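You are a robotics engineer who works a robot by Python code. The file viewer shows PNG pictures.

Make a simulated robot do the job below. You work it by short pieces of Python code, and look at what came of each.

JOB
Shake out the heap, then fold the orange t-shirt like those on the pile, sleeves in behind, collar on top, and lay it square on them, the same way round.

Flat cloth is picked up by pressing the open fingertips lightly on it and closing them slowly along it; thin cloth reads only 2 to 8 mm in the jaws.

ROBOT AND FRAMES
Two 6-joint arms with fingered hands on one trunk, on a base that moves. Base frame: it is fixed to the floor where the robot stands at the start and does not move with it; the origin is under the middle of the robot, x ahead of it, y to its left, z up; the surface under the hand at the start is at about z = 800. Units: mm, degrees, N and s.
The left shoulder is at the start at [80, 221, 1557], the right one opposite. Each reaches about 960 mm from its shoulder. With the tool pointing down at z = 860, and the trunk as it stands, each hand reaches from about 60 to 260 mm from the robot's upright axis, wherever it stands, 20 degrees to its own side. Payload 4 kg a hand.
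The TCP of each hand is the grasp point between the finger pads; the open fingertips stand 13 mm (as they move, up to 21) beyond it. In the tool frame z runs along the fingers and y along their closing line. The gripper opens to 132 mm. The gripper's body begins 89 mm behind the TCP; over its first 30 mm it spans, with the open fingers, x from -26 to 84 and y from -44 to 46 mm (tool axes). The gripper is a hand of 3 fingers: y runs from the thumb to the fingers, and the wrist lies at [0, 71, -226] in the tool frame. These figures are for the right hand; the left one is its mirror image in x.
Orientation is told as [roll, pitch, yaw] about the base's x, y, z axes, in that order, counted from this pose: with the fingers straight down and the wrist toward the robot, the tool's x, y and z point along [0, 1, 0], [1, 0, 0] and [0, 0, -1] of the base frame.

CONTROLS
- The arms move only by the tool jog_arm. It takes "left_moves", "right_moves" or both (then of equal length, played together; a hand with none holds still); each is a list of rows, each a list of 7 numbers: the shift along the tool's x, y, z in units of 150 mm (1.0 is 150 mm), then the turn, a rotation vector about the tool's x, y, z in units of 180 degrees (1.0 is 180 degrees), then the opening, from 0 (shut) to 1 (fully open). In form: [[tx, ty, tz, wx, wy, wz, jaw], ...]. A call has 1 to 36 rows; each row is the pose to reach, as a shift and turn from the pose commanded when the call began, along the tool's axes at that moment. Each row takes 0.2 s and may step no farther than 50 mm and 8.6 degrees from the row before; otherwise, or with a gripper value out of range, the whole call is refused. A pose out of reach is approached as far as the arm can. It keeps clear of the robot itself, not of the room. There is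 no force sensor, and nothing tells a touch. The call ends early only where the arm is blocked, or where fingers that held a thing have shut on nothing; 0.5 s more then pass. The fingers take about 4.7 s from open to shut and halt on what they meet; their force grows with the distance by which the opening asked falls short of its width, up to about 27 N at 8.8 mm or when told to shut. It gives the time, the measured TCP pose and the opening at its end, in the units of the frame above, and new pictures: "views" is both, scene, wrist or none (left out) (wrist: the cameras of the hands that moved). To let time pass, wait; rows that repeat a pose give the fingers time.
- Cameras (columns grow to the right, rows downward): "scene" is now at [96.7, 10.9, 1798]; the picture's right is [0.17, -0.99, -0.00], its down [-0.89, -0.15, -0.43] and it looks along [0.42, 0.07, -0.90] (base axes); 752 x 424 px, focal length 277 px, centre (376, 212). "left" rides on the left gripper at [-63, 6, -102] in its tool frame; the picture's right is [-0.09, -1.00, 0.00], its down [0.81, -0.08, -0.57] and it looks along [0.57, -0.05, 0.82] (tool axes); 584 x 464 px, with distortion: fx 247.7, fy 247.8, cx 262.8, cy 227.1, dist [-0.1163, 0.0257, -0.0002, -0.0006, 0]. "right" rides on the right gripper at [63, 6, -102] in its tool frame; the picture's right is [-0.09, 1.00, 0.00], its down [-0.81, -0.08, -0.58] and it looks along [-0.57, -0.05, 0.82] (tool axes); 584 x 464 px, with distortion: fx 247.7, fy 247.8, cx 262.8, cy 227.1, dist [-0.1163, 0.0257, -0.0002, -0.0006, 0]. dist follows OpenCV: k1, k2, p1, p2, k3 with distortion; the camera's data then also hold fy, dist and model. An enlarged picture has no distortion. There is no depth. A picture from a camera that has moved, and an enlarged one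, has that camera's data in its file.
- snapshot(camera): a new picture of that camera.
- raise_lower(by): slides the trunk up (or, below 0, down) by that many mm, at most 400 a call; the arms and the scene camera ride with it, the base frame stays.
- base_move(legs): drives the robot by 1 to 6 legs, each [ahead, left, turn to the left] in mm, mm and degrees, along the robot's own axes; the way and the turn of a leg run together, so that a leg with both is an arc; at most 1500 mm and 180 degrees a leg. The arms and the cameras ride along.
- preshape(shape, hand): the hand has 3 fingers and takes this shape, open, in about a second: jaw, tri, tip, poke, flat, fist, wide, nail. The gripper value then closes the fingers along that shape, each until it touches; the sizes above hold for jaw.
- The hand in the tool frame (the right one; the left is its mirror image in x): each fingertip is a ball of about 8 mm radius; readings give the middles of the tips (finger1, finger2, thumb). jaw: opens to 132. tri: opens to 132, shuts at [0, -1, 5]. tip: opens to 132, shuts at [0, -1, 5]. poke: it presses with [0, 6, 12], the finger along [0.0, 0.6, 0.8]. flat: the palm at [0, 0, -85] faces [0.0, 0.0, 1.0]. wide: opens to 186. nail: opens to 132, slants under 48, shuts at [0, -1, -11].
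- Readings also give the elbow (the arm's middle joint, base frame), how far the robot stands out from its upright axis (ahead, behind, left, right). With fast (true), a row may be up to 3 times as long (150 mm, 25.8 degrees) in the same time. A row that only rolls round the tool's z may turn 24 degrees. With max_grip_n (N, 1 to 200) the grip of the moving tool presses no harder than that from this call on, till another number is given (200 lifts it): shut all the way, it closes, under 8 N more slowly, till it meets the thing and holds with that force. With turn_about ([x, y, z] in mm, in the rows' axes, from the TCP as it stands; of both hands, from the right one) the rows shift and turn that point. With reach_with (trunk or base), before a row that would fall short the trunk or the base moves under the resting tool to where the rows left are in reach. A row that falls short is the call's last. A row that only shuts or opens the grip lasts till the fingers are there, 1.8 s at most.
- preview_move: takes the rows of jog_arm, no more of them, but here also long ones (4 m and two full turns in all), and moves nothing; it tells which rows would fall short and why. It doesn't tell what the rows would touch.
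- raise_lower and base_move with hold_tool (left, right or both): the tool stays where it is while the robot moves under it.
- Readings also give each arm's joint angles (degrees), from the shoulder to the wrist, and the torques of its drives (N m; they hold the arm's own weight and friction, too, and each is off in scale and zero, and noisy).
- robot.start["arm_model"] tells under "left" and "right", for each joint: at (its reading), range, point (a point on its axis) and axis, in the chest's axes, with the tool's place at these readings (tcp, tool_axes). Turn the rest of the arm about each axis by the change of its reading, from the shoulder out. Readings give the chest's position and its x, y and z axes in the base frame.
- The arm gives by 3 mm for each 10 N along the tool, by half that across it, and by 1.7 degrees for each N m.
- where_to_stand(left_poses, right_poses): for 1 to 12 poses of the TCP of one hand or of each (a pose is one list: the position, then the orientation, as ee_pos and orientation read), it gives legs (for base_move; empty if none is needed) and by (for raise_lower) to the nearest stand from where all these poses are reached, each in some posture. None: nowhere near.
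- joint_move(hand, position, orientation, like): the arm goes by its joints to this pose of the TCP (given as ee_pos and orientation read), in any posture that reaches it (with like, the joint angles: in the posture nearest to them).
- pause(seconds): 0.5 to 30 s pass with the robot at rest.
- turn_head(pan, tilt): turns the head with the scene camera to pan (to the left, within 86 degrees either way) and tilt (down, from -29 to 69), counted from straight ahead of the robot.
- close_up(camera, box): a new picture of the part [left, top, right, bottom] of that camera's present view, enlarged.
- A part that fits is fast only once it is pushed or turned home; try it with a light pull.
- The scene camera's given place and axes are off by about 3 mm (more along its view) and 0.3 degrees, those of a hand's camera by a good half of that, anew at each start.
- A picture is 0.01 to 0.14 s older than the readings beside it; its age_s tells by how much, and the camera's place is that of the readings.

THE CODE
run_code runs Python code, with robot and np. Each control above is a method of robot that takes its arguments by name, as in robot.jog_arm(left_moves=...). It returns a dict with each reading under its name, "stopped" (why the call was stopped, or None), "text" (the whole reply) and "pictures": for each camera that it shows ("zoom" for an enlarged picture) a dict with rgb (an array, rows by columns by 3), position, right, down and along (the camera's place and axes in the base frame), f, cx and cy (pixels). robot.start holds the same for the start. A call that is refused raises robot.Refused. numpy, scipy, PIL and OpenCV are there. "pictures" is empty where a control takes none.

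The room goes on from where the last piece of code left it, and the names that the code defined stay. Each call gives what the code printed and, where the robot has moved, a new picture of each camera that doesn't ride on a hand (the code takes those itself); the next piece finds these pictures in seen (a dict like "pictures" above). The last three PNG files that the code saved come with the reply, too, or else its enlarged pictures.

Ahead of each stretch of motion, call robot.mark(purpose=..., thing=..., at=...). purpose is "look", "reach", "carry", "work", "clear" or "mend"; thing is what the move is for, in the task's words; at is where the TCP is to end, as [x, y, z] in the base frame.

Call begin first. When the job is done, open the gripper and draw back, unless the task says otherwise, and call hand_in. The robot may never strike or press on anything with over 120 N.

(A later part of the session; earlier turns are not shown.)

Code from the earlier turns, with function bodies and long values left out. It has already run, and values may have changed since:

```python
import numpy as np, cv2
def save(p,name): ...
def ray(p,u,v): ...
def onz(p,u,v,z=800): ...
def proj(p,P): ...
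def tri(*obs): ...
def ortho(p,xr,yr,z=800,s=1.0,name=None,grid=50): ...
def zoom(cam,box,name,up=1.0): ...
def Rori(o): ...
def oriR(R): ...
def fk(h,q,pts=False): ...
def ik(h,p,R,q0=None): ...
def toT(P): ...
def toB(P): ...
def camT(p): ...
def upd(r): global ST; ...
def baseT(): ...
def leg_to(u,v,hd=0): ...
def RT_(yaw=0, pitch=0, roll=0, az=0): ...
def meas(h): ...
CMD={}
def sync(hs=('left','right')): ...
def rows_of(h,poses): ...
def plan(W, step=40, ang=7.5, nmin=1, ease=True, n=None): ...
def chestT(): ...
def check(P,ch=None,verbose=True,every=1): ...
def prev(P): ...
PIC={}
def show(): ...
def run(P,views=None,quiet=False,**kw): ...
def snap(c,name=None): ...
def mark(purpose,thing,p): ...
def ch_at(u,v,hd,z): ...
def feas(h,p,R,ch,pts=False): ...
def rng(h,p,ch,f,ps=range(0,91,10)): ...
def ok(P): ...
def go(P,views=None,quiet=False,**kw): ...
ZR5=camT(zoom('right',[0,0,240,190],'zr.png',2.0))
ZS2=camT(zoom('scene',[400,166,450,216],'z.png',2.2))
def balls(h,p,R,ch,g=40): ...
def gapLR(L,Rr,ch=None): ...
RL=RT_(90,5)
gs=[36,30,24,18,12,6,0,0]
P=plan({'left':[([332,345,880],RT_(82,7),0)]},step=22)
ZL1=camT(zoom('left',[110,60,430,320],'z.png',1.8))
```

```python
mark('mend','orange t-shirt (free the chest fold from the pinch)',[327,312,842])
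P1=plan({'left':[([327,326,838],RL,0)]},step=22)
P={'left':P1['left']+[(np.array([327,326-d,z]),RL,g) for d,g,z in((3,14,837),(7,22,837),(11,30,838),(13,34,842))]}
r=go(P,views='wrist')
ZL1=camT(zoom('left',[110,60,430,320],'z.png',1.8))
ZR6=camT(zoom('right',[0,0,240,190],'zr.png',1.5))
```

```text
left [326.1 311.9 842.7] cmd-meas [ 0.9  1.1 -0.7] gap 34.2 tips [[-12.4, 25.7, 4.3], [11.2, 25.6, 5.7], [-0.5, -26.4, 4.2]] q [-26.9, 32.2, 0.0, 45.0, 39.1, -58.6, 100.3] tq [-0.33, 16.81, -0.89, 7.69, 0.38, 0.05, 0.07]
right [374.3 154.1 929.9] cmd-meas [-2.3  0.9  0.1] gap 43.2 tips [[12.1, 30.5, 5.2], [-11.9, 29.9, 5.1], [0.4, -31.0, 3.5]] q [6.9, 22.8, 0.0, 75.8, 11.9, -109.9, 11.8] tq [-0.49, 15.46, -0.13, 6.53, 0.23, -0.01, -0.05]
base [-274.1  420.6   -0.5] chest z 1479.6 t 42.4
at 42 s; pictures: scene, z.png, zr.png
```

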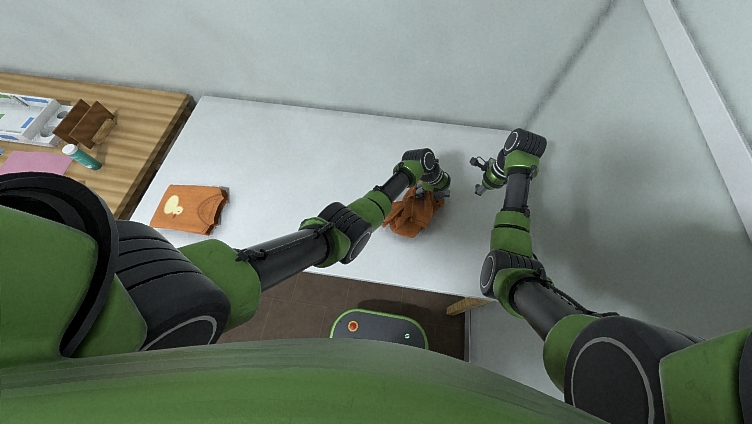

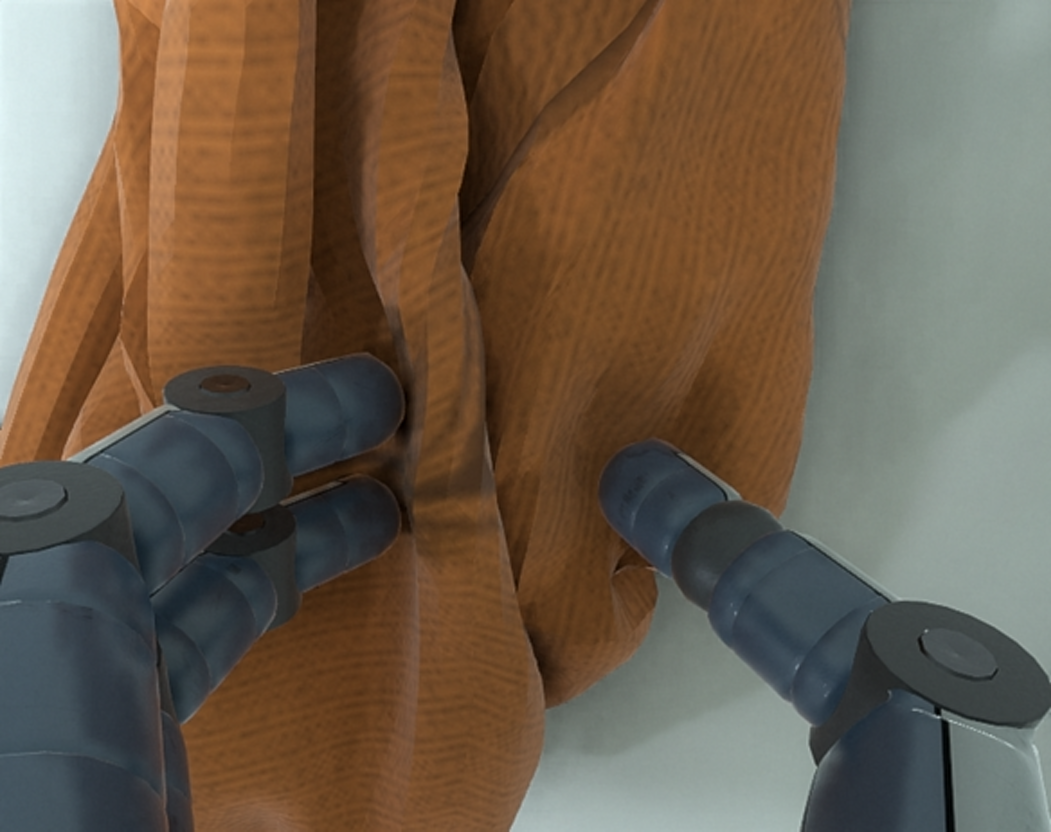

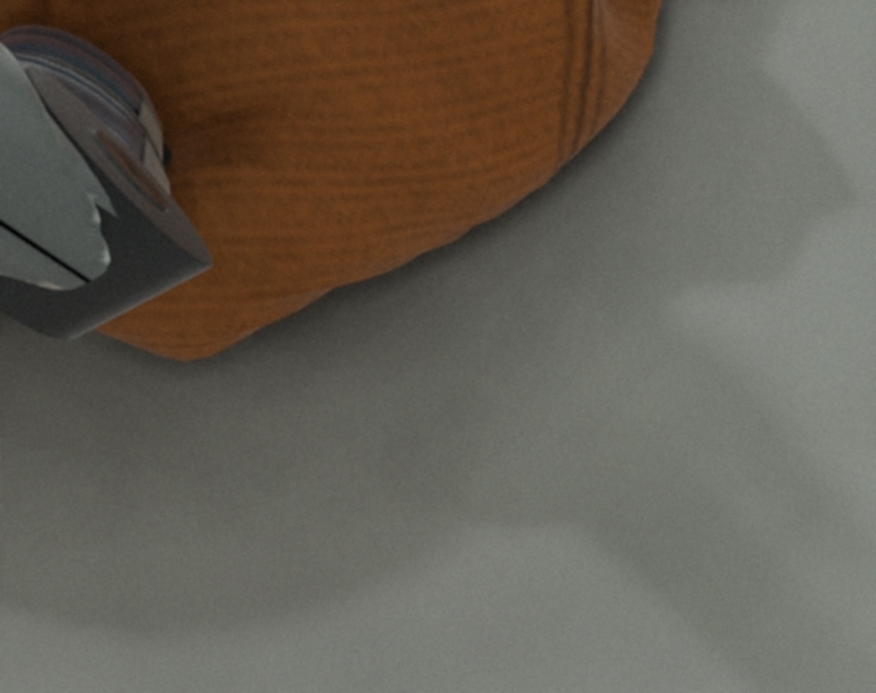

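```python
P={'left':[(np.array(p,float),RL,34) for p in ([327,314,852],[326,323,860],[325,333,857],[325,335,846],[325,335,838])]}
r=go(P,views='wrist')
ZL1=camT(zoom('left',[110,60,430,320],'z.png',1.8))
```

```text
left [323.8 334.4 838.8] cmd-meas [ 1.2  0.6 -0.8] gap 34.2 tips [[-12.4, 25.7, 4.3], [11.2, 25.6, 5.7], [-0.5, -26.4, 4.2]] q [-24.9, 29.5, 0.0, 48.8, 39.1, -60.8, 99.4] tq [-0.8, 16.83, -0.9, 7.39, 0.55, 0.22, -0.02]
right [374.5 154.  929.9] cmd-meas [-2.5  1.   0.1] gap 43.2 tips [[12.1, 30.5, 5.2], [-11.9, 29.9, 5.1], [0.4, -31.0, 3.5]] q [6.9, 22.8, 0.0, 75.8, 11.9, -109.9, 11.8] tq [-0.28, 14.83, 0.15, 6.83, 0.16, -0.09, -0.12]
base [-274.1  420.6   -0.5] chest z 1479.6 t 43.9
at 44 s; pictures: scene, z.png
```

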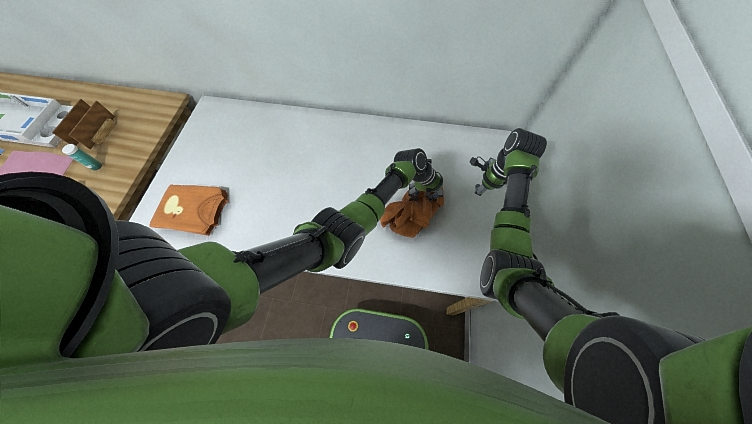

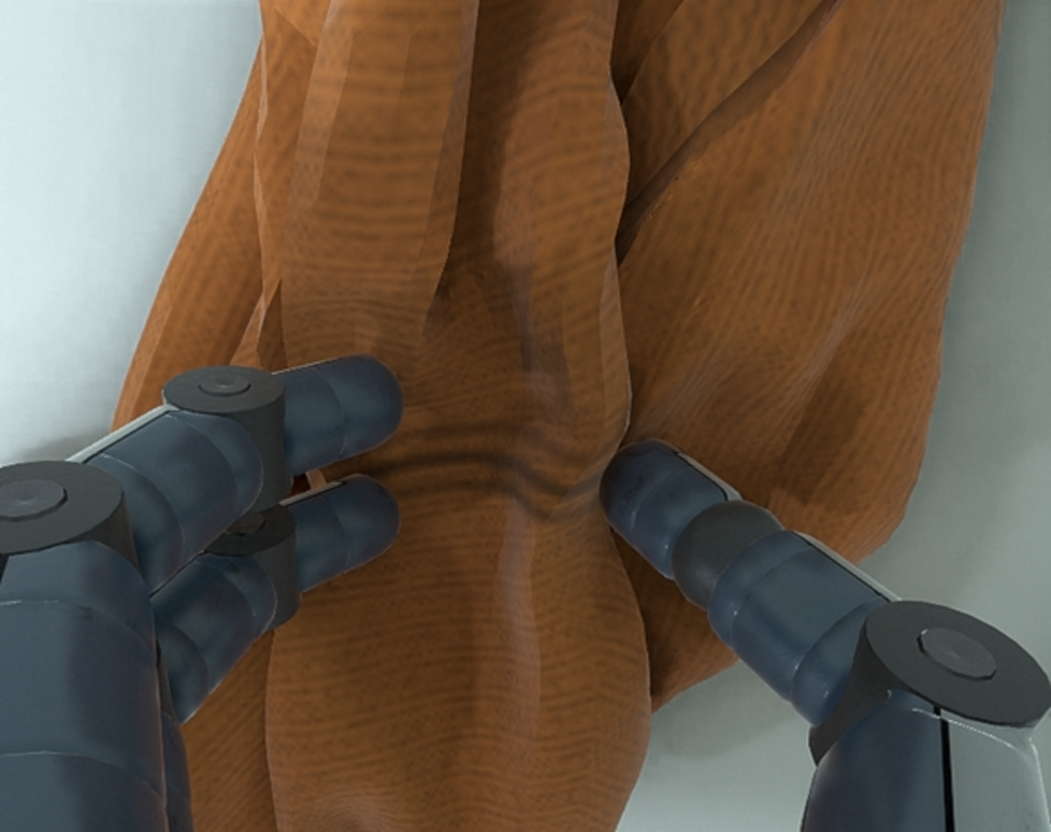

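```python
gs=[29,24,18,12,6,0,0]
P={'left':[(np.array([325,335-13*(34-g)/34,837]),RL,g) for g in gs]}
sv=dict(CMD);CMD['left']=P['left'][-1]
P2=plan({'left':[([332,345,880],RT_(82,7),0)]},step=22);CMD.update(sv)
P['left']+=P2['left']
r=go(P,views='wrist')
ZL1=camT(zoom('left',[110,60,430,320],'z.png',1.8))
```

```text
left [329.9 344.4 881. ] cmd-meas [ 2.1  0.6 -1. ] gap 10.5 tips [[-12.5, 8.5, 3.0], [12.1, 7.9, 2.6], [0.3, -4.9, -1.3]] q [-23.7, 27.8, 0.0, 58.9, 37.3, -71.5, 96.6] tq [-0.4, 17.11, -0.71, 7.85, 0.46, 0.11, 0.04]
right [374.3 154.2 929.9] cmd-meas [-2.3  0.8  0.1] gap 43.2 tips [[12.1, 30.5, 5.2], [-11.9, 29.9, 5.1], [0.4, -31.0, 3.5]] q [6.9, 22.8, 0.0, 75.8, 11.9, -109.9, 11.8] tq [-0.77, 15.56, -0.28, 6.96, 0.15, -0.03, -0.05]
base [-274.1  420.6   -0.5] chest z 1479.6 t 46.5
at 47 s; pictures: scene, z.png
```

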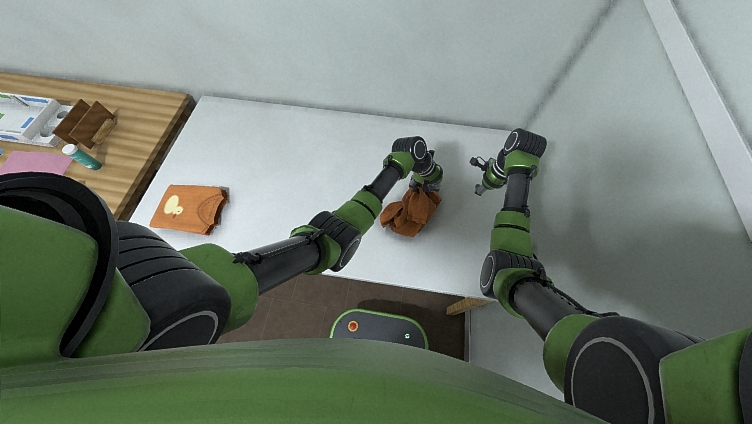

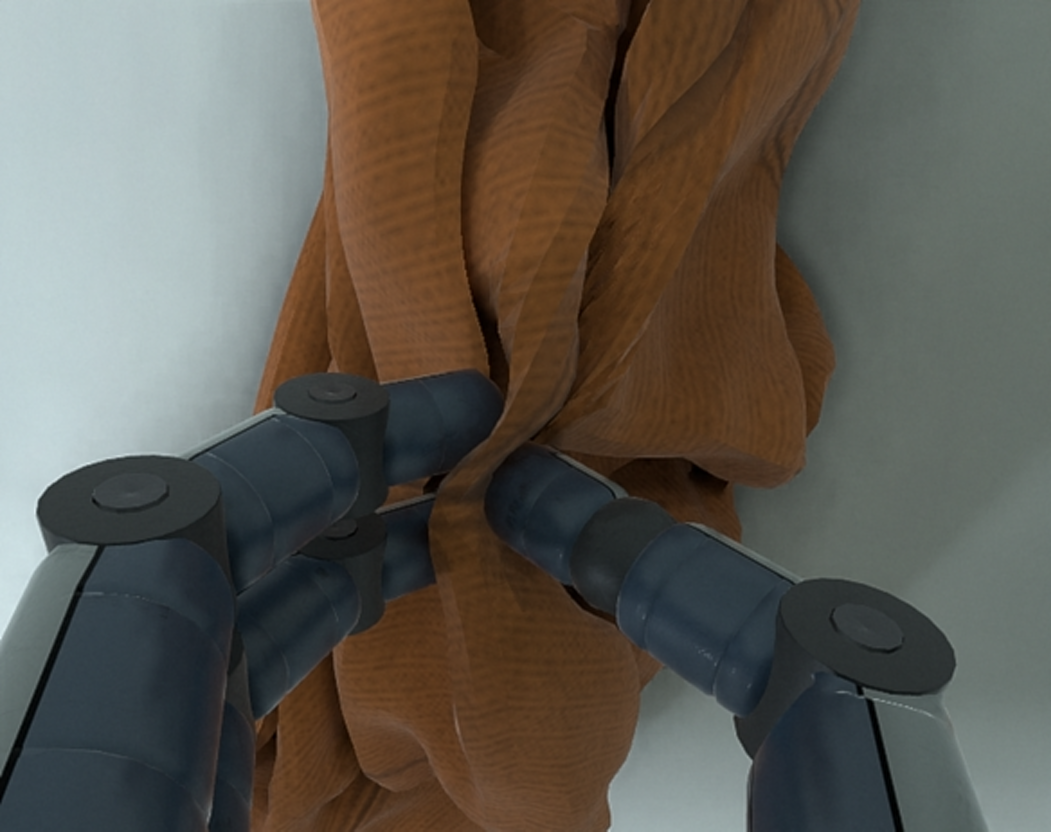

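```python
ZL1=camT(zoom('left',[225,145,345,255],'z.png',1.8))
ZS=camT(zoom('scene',[390,160,460,230],'zs.png',2.0))
ZR6=camT(zoom('right',[0,0,240,190],'zr.png',1.5))
```

```text
at 47 s; pictures: z.png, zs.png, zr.png
```

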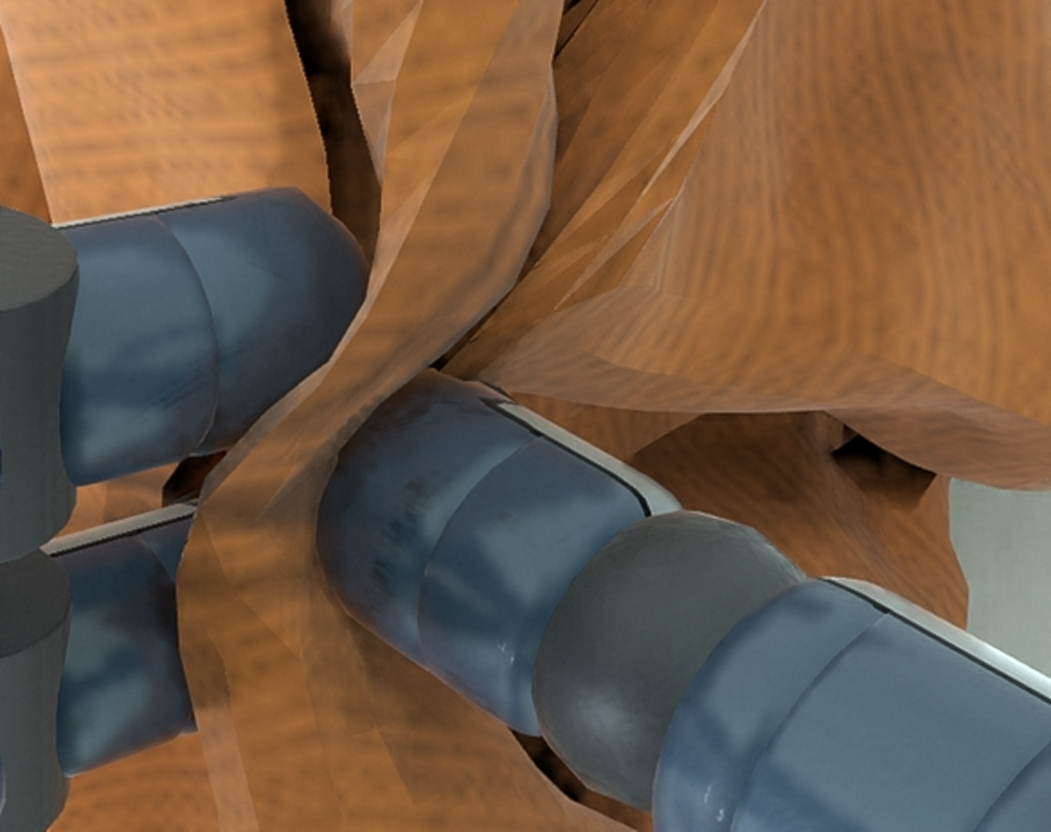

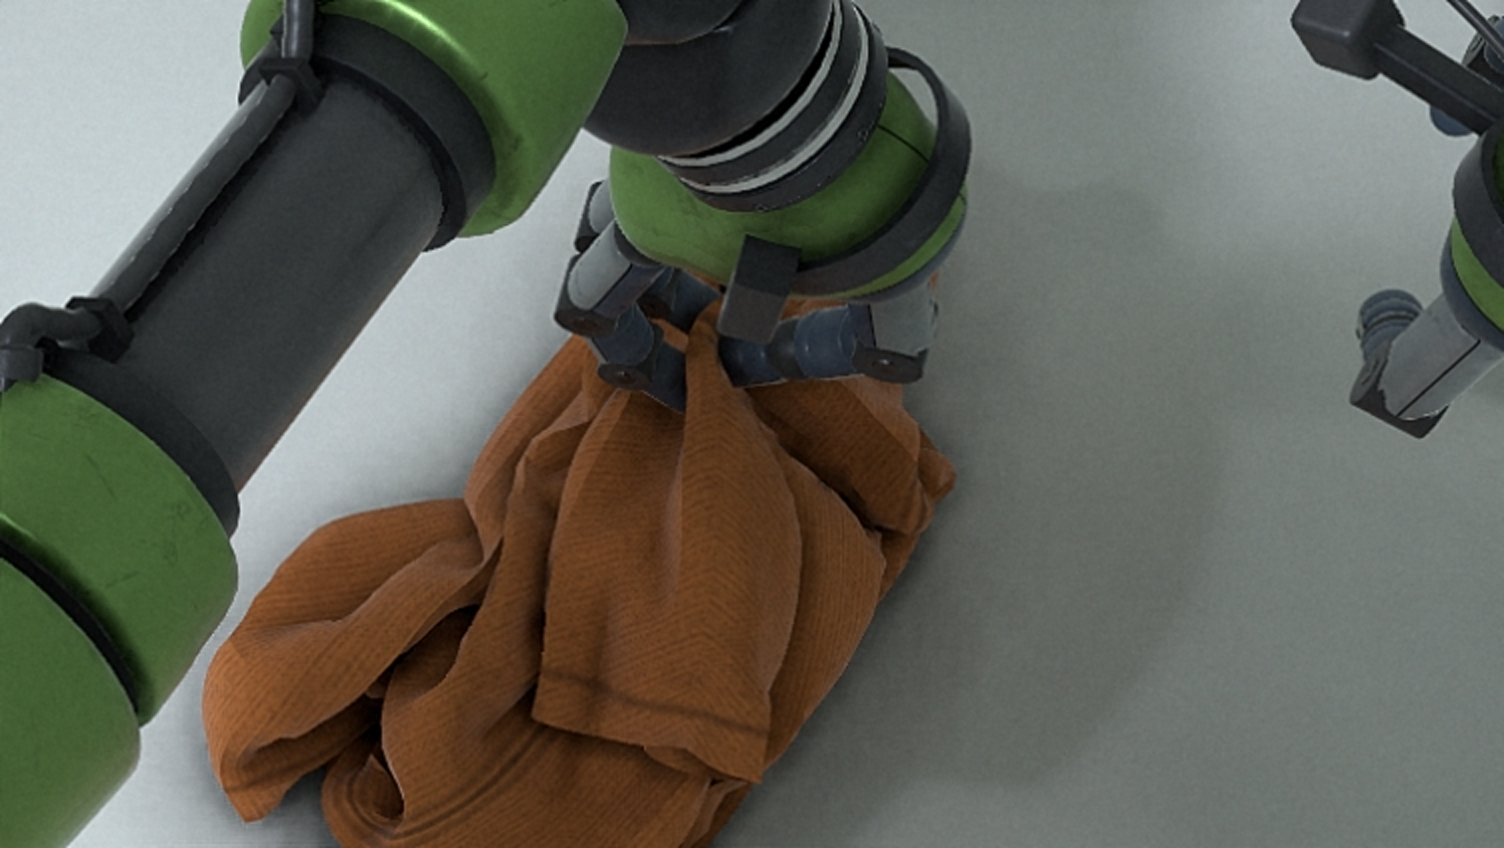

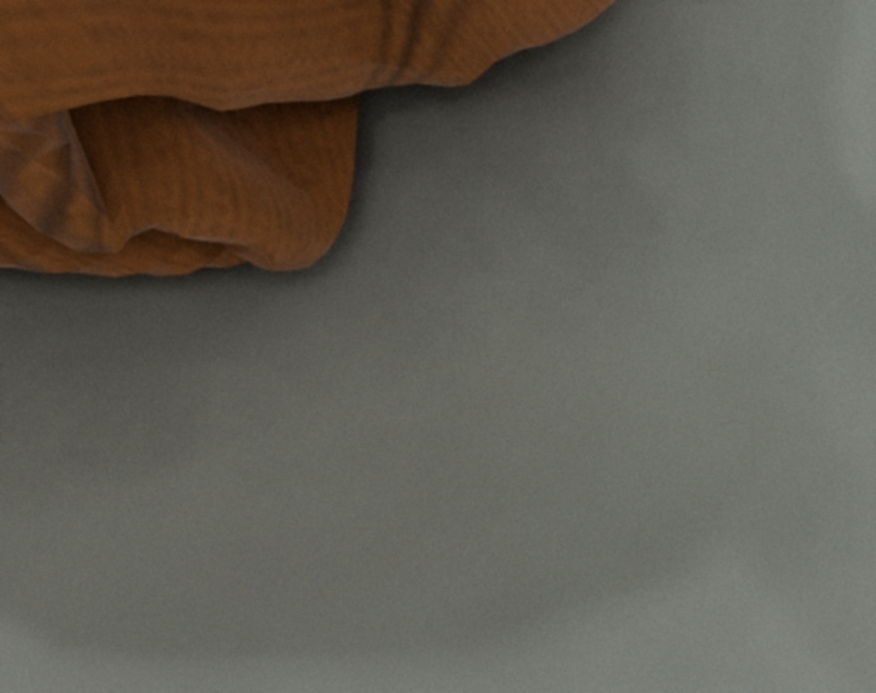

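```python
W={'left':[([350,430,900],RT_(55,14),0),([372,600,868],RT_(10,22),0)]}
P=plan(W,step=30);res=check(P);print([l[1][5] for l in res['left']])
mark('work','orange t-shirt (draw open by the left shoulder)',[372,600,868])
r=go(P,views='both');save(PIC['left'],'l.png')
ZS=camT(zoom('scene',[325,150,455,250],'z.png',2.0))
ortho(ZS,(140,490),(250,700),z=815,s=2.5,name='o.png',grid=20)
```

```text
left 11 errs [0, 0, 0, 0, 0, 0, 0, 0, 0, 0, 0] q_end [-2, 27, 0, 59, 8, -103, 12]
[-74, -79, -85, -90, -94, -98, -102, -104, -104, -104, -103]
left [370.2 599.5 868.9] cmd-meas [ 1.8  0.5 -0.9] gap 9.3 tips [[-12.3, 7.2, 2.4], [12.1, 7.9, 2.6], [0.3, -4.9, -1.3]] q [-2.4, 25.9, 0.0, 61.5, 7.7, -104.5, 12.8] tq [-0.62, 15.66, -0.83, 7.52, 0.18, -0.13, 0.13]
right [374.3 154.7 930.1] cmd-meas [-2.3  0.3 -0.1] gap 43.2 tips [[12.1, 30.5, 5.2], [-11.9, 29.9, 5.1], [0.4, -31.0, 3.5]] q [6.9, 22.8, 0.0, 75.8, 11.9, -109.9, 11.8] tq [-0.69, 15.32, 0.31, 6.87, 0.16, -0.05, -0.08]
base [-274.1  420.6   -0.5] chest z 1479.5 t 49.8
at 50 s; pictures: scene, l.png, z.png, o.png
```

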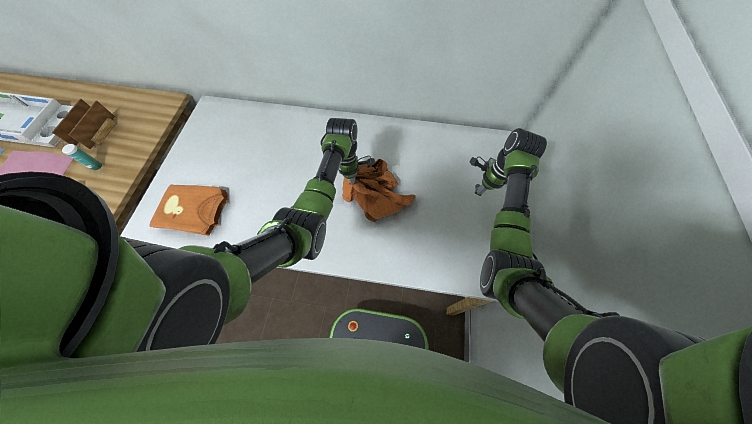

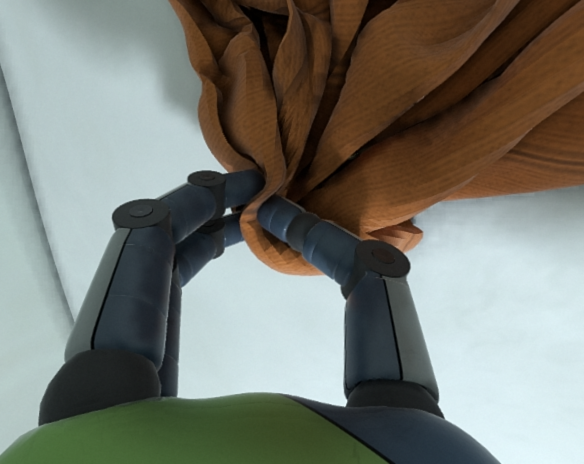

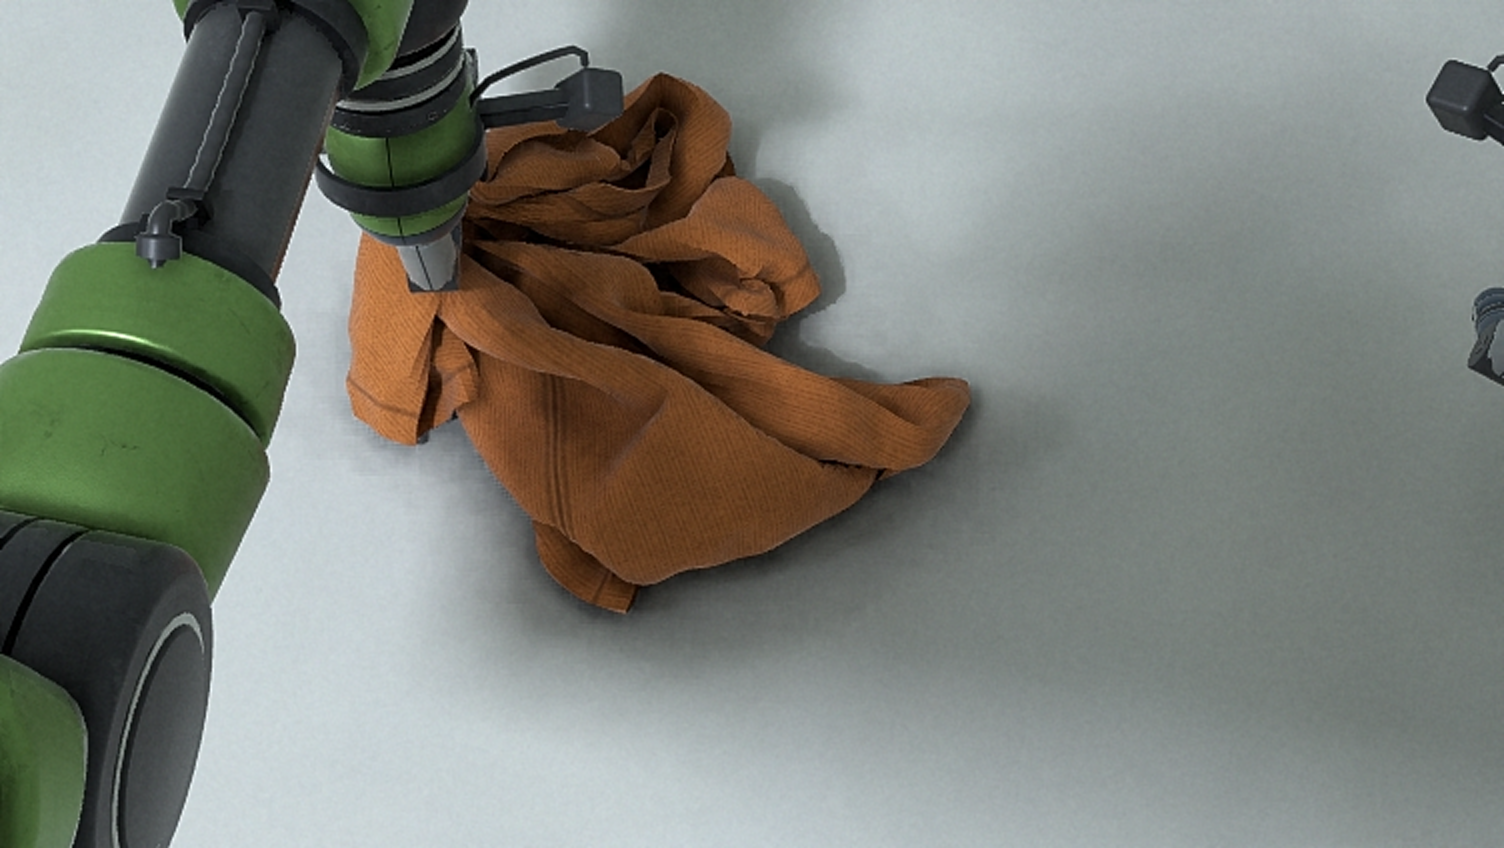

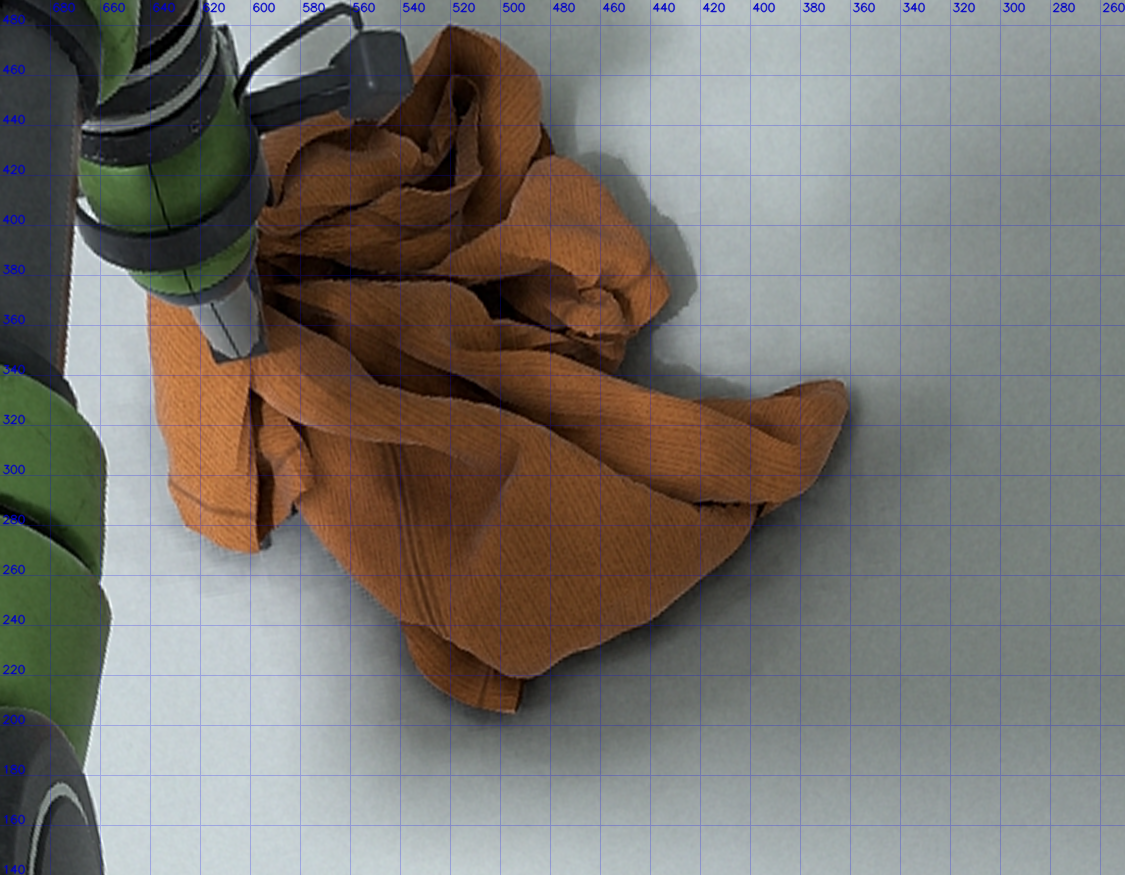

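```python
ZS=camT(zoom('scene',[358,155,408,205],'z.png',2.2))
ZL2=camT(zoom('left',[160,0,520,280],'zl.png',2.0))
```

```text
at 51 s; pictures: z.png, zl.png
```

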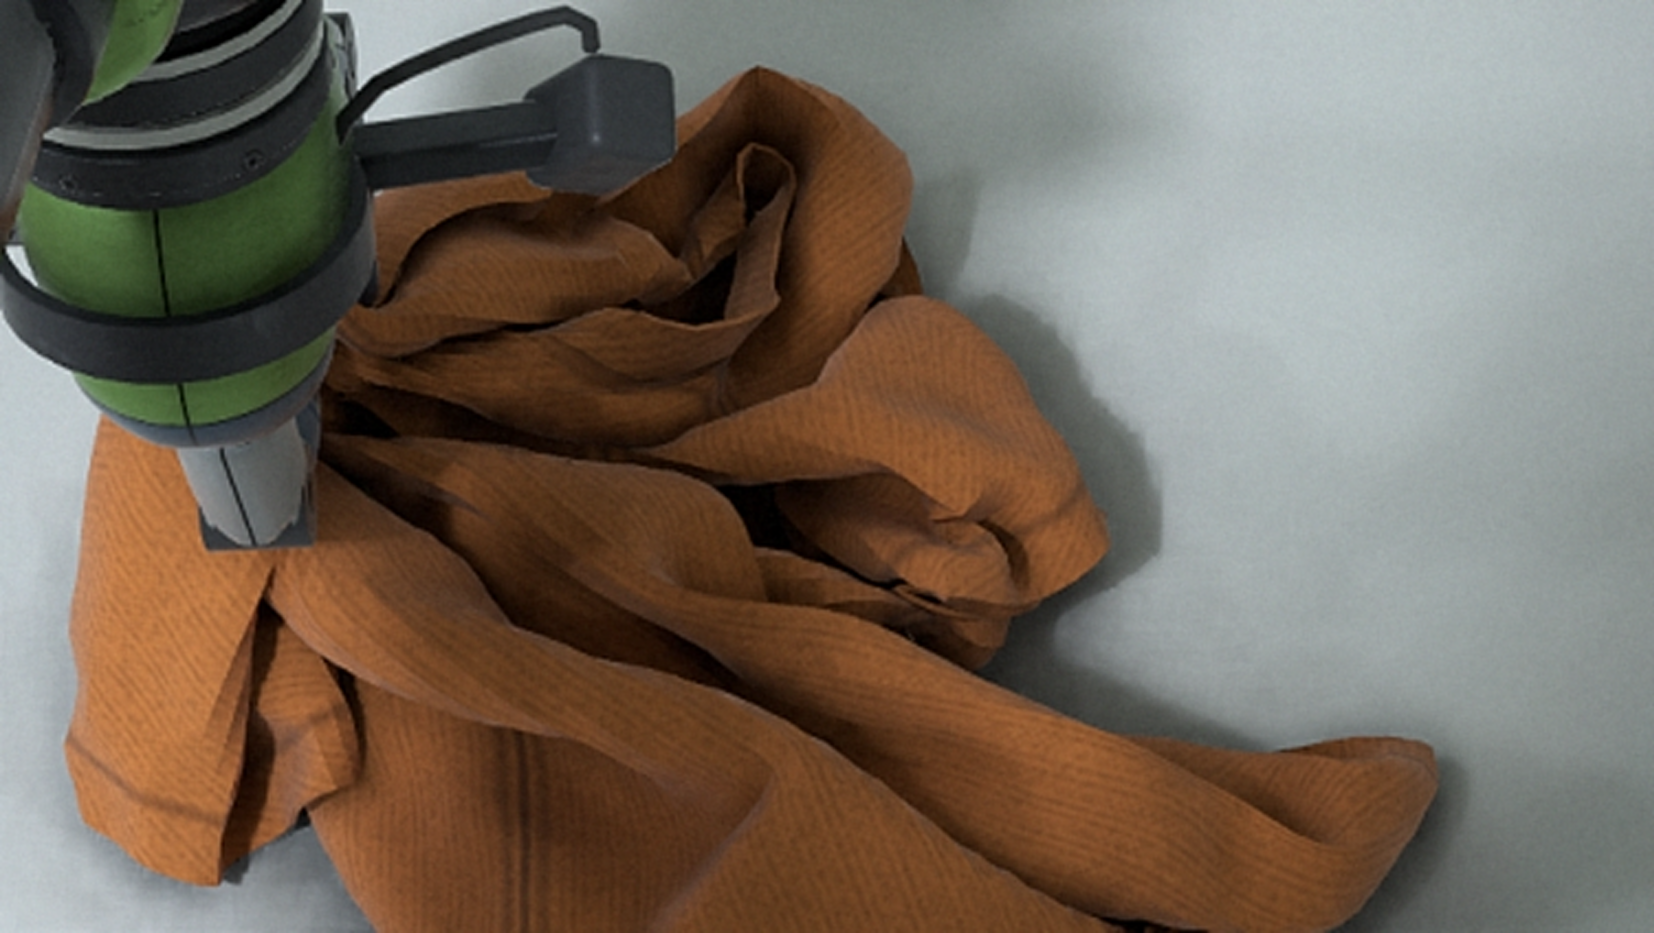

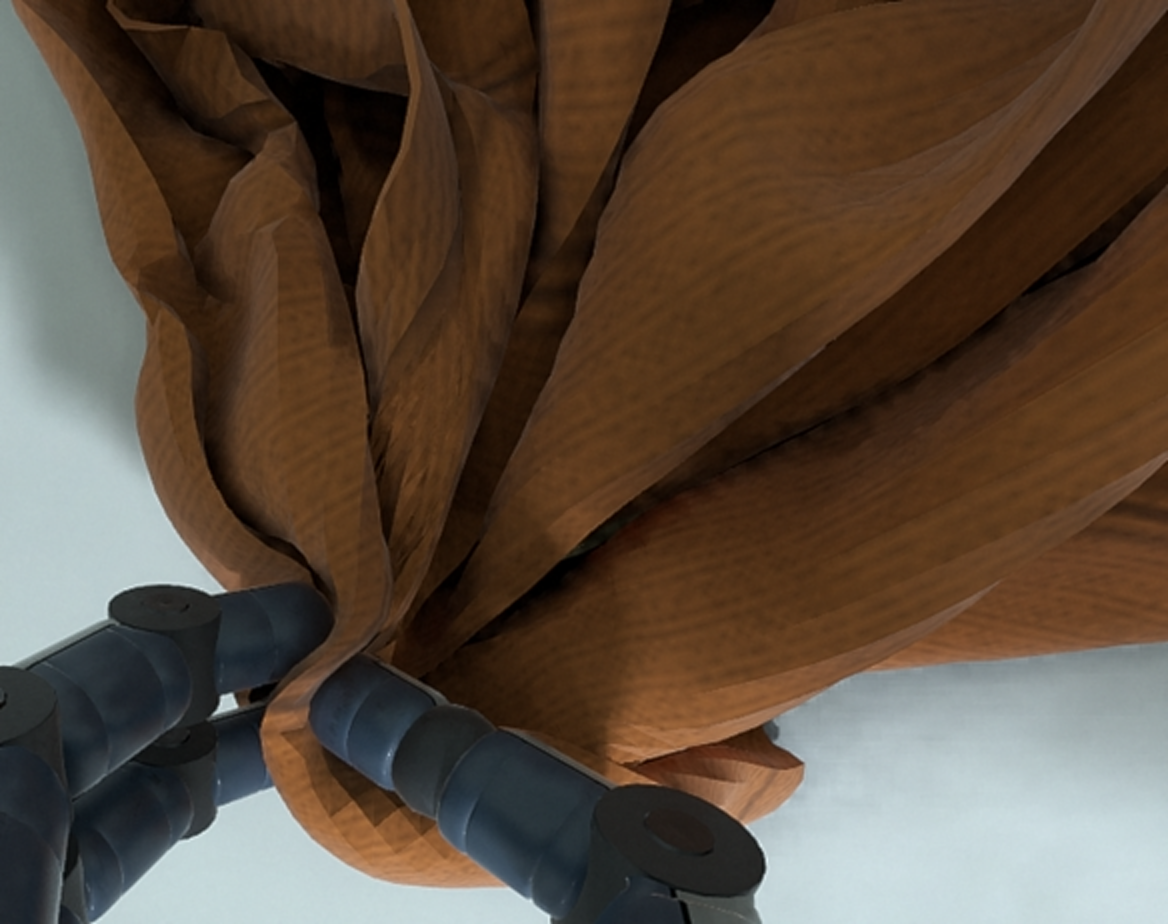

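```python
ch=chestT()
for a,az in ((15,46),(20,46),(25,46),(30,46),(20,20)):
    R=RT_(-44,a,az=az);print(a,az,feas('right',[405,460,822],R,ch),gapLR(CMD['left'],([405,460,822],R,44)),gapLR(CMD['left'],([390,445,880],R,44)))
```

```text
15 46 (array([-16.65375613,  48.79674199,   0.        ,  12.11567502,
        42.36662341, -72.65373767,  37.30244352]), np.float64(43.81076562916725)) (40, 'cam', 'palm', 0, 44) (39, 'cam', 'thumb', 0, 4)
20 46 (array([-15.77496302,  47.87582379,   0.        ,  12.11623176,
        45.39768656, -71.09812682,  32.40024249]), np.float64(35.959081267966546)) (46, 'cam', 'palm', 0, 36) (43, 'cam', 'thumb', 0, 0)
25 46 (array([-14.86691007,  46.85418739,   0.        ,  12.11646851,
        48.71512294, -69.70214545,  27.13833533]), np.float64(29.411563696277778)) (52, 'cam', 'palm', 0, 29) (47, 'cam', 'thumb', 0, 0)
30 46 (array([-13.94503609,  45.73357614,   0.        ,  12.11927064,
        52.30792477, -68.50167162,  21.53810234]), np.float64(24.319304099457913)) (56, 'cam', 'cam', 0, 24) (51, 'cam', 'thumb', 0, 0)
20 20 (array([-18.62340444,  48.15387598,   0.        ,  12.11444762,
        38.81991637, -65.46898257,  37.24986135]), np.float64(22.8075580630972)) (30, 'cam', 'palm', 0, 23) (36, 'cam', 'palm', 0, 0)
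at 51 s; pictures: none, as the robot has not moved
```

```python
for bu,bv in ((-200,420),(-185,440),(-185,470)):
    ch=ch_at(bu,bv,0,1480);print(bu,bv,'left',feas('left',CMD['left'][0],CMD['left'][1],ch)[0].round())
    for a,az in ((5,46),(10,46),(15,46),(10,20)):
        R=RT_(-44,a,az=az);q,e=feas('right',[405,460,818],R,ch);q2,e2=feas('right',[400,455,880],R,ch);print('  ',a,az,q.round(),round(e),q2[5].round(),gapLR(CMD['left'],([405,460,822],R,44),ch))
```

```text
-200 420 left [  -4.   15.    0.   78.    8. -109.   14.]
   5 46 [-19.  48.   0.  12.  38. -78.  47.] 16 -94.0 (32, 'cam', 'palm', 0, 14)
   10 46 [-18.  47.   0.  12.  41. -76.  42.] 6 -94.0 (36, 'cam', 'palm', 0, 4)
   15 46 [-17.  40.   0.  23.  42. -78.  41.] 0 -93.0 (40, 'cam', 'palm', 0, 0)
   10 20 [-20.  47.   0.  12.  37. -73.  45.] 0 -93.0 (27, 'cam', 'palm', 0, 0)
-185 440 left [  -6.   12.    0.   80.    9. -110.   17.]
   5 46 [-18.  47.   0.  12.  38. -79.  46.] 3 -98.0 (32, 'cam', 'palm', 0, 1)
   10 46 [-17.  37.   0.  30.  39. -84.  47.] 0 -97.0 (36, 'cam', 'palm', 0, 0)
   15 46 [-16.  32.   0.  39.  41. -84.  45.] 0 -96.0 (40, 'cam', 'palm', 0, 0)
   10 20 [-19.  34.   0.  36.  35. -84.  51.] 0 -96.0 (27, 'cam', 'palm', 0, 0)
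-185 470 left [ -10.   13.    0.   80.   10. -109.   20.]
   5 46 [-15.  41.   0.  23.  36. -85.  47.] 0 -101.0 (32, 'cam', 'palm', 0, 0)
   10 46 [-14.  34.   0.  35.  38. -88.  46.] 0 -100.0 (36, 'cam', 'palm', 0, 0)
   15 46 [-13.  30.   0.  42.  40. -87.  44.] 0 -99.0 (40, 'cam', 'palm', 0, 0)
   10 20 [-16.  32.   0.  41.  34. -87.  50.] 0 -99.0 (27, 'cam', 'palm', 0, 0)
at 51 s; pictures: none, as the robot has not moved
```

```python
mark('reach','orange t-shirt (right sleeve)',[405,460,820])
upd(robot.base_move(legs=[leg_to(-182,490,0)],hold_tool='left'));sync();show()
RR=RT_(-44,12,az=46)
W={'right':[([425,360,915],RT_(-35,20,az=25),44),([398,452,878],RR,44)]}
P=plan(W,step=36);res=check(P);print([l[1][5] for l in res['right']])
r=go(P,views='wrist');save(PIC['right'],'r.png')
ZR1=camT(zoom('right',[110,40,430,300],'z.png',1.8))
```

```text
left [371.2 597.  869.3] cmd-meas [0. 0. 0.] gap 9.3 tips [[-12.3, 7.2, 2.4], [12.1, 7.9, 2.6], [0.3, -4.9, -1.3]] q [-12.3, 11.9, 0.0, 82.0, 10.8, -109.3, 23.7] tq [-0.23, 11.3, -0.9, 7.28, 0.23, -0.06, -0.04]
right [468.7 226.8 930.3] cmd-meas [0. 0. 0.] gap 43.2 tips [[12.1, 30.5, 5.2], [-11.9, 29.9, 5.1], [0.4, -31.0, 3.5]] q [6.9, 22.8, 0.0, 75.8, 11.9, -110.0, 11.8] tq [-0.71, 15.72, 0.66, 6.54, 0.2, 0.15, -0.09]
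base [-177.1  489.4   -0.5] chest z 1479.5 t 53.5
right 8 errs [0, 0, 0, 0, 0, 0, 0, 0] q_end [-11, 24, 0, 63, 39, -102, 54]
[-110, -111, -112, -111, -109, -106, -103, -102]
left [371.2 597.5 869.1] cmd-meas [ 0.  -0.5  0.2] gap 9.3 tips [[-12.3, 7.2, 2.4], [12.1, 7.9, 2.6], [0.3, -4.9, -1.3]] q [-12.3, 12.0, 0.0, 81.9, 10.8, -109.3, 23.7] tq [-0.51, 11.68, -0.94, 7.45, 0.22, -0.2, 0.08]
right [398.  451.9 877.7] cmd-meas [0.  0.1 0.3] gap 43.2 tips [[12.1, 30.5, 5.2], [-11.9, 29.9, 5.1], [0.4, -31.0, 3.5]] q [-11.4, 23.6, 0.0, 64.2, 39.0, -102.3, 53.9] tq [0.02, 16.04, 0.3, 6.26, 0.52, -0.05, -0.12]
base [-177.2  489.3   -0.5] chest z 1479.5 t 56.3
at 56 s; pictures: scene, r.png, z.png
```

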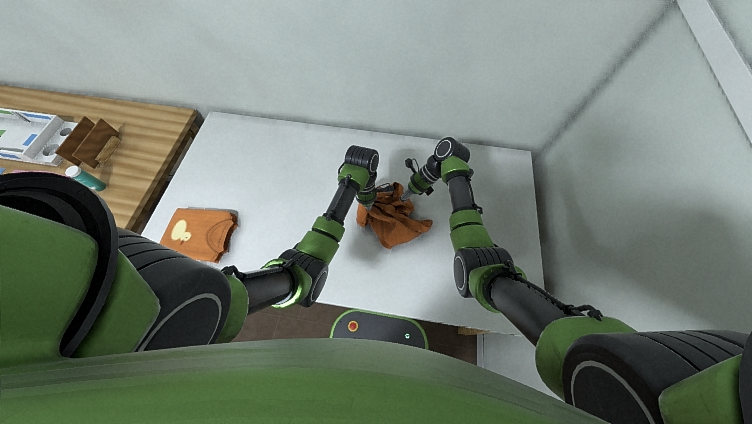

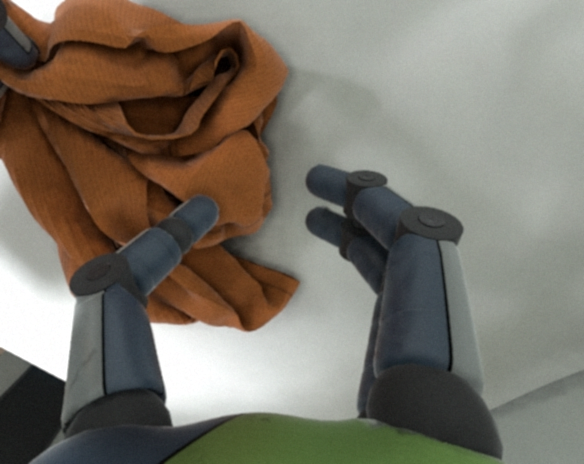

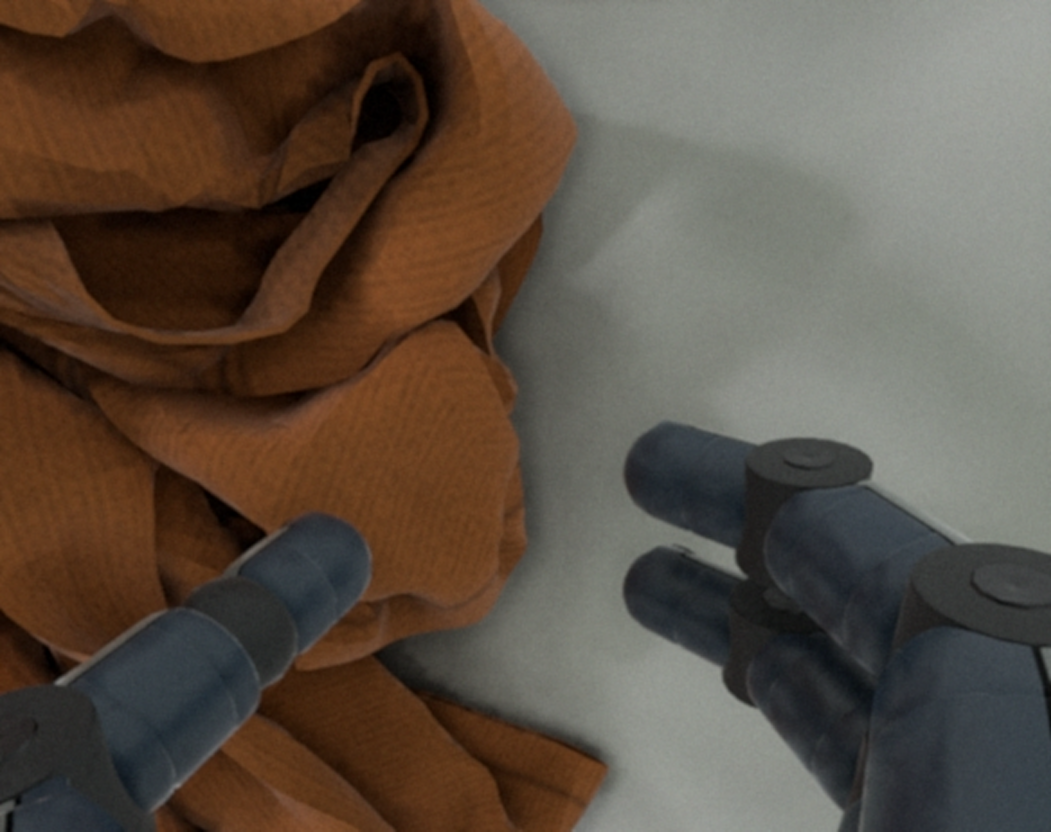

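```python
print(tri((ZS,905/2.2,298/2.2),(ZR1,440/1.8,320/1.8)))
print(tri((ZS,1108/2.2,545/2.2),(ZR1,487/1.8,615/1.8)))
print(tri((ZS,815/2.2,382/2.2),(ZR1,305/1.8,398/1.8)))
print(tri((ZS,755/2.2,143/2.2),(ZR1,398/1.8,55/1.8)))
print(tri((ZS,908/2.2,160/2.2),(ZR1,577/1.8,128/1.8)))
ZS3=camT(zoom('scene',[375,178,425,228],'z.png',2.2))
```

```text
(array([417.00672377, 482.94674131, 829.17148019]), [array([-6., -1.]), array([5.7, 5.1])])
(array([369.36933359, 432.0402847 , 821.64575129]), [array([-0.1, -0. ]), array([0.1, 0. ])])
(array([387.84389178, 495.78118426, 838.92983455]), [array([-2.1, -0.6]), array([2.1, 1.8])])
(array([446.06144234, 517.0571242 , 836.00964738]), [array([-2.8, -1.6]), array([2.8, 4.9])])
(array([463.91159621, 487.00374228, 810.74843023]), [array([-3.5, -0.7]), array([3.1, 3.5])])
at 56 s; pictures: z.png
```

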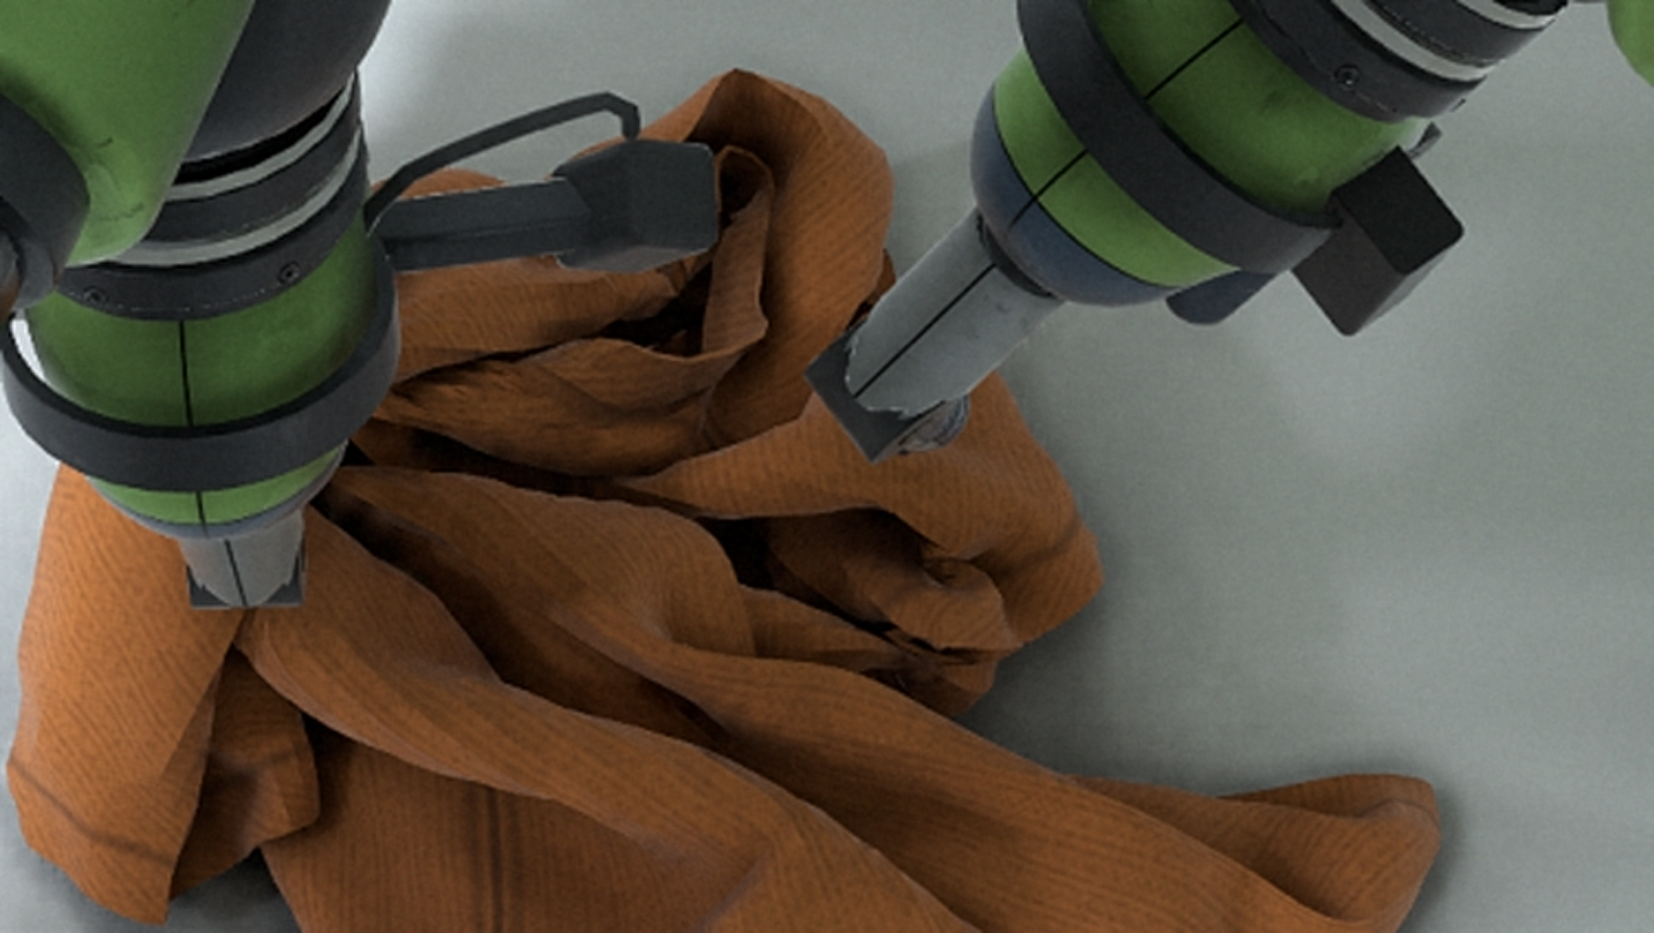

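```python
P=plan({'right':[([401,463,832],RR,36)]},step=20)
r=go(P,views='wrist')
ZR1=camT(zoom('right',[110,60,430,320],'z.png',1.8))
```

```text
left [371.2 597.5 869.2] cmd-meas [ 0.  -0.5  0.1] gap 9.3 tips [[-12.3, 7.2, 2.4], [12.1, 7.9, 2.6], [0.3, -4.9, -1.3]] q [-12.3, 11.9, 0.0, 82.0, 10.8, -109.3, 23.7] tq [-0.42, 11.32, -1.21, 7.75, 0.22, -0.21, 0.01]
right [401.4 463.  831.7] cmd-meas [-0.4 -0.   0.3] gap 34.2 tips [[11.9, 24.6, 5.5], [-11.7, 25.0, 4.7], [-0.1, -25.4, 3.2]] q [-12.5, 27.1, 0.0, 50.8, 38.3, -93.9, 48.5] tq [-0.46, 16.07, 0.45, 5.95, 0.56, -0.06, -0.15]
base [-177.1  489.4   -0.5] chest z 1479.5 t 57.4
at 58 s; pictures: scene, z.png
```

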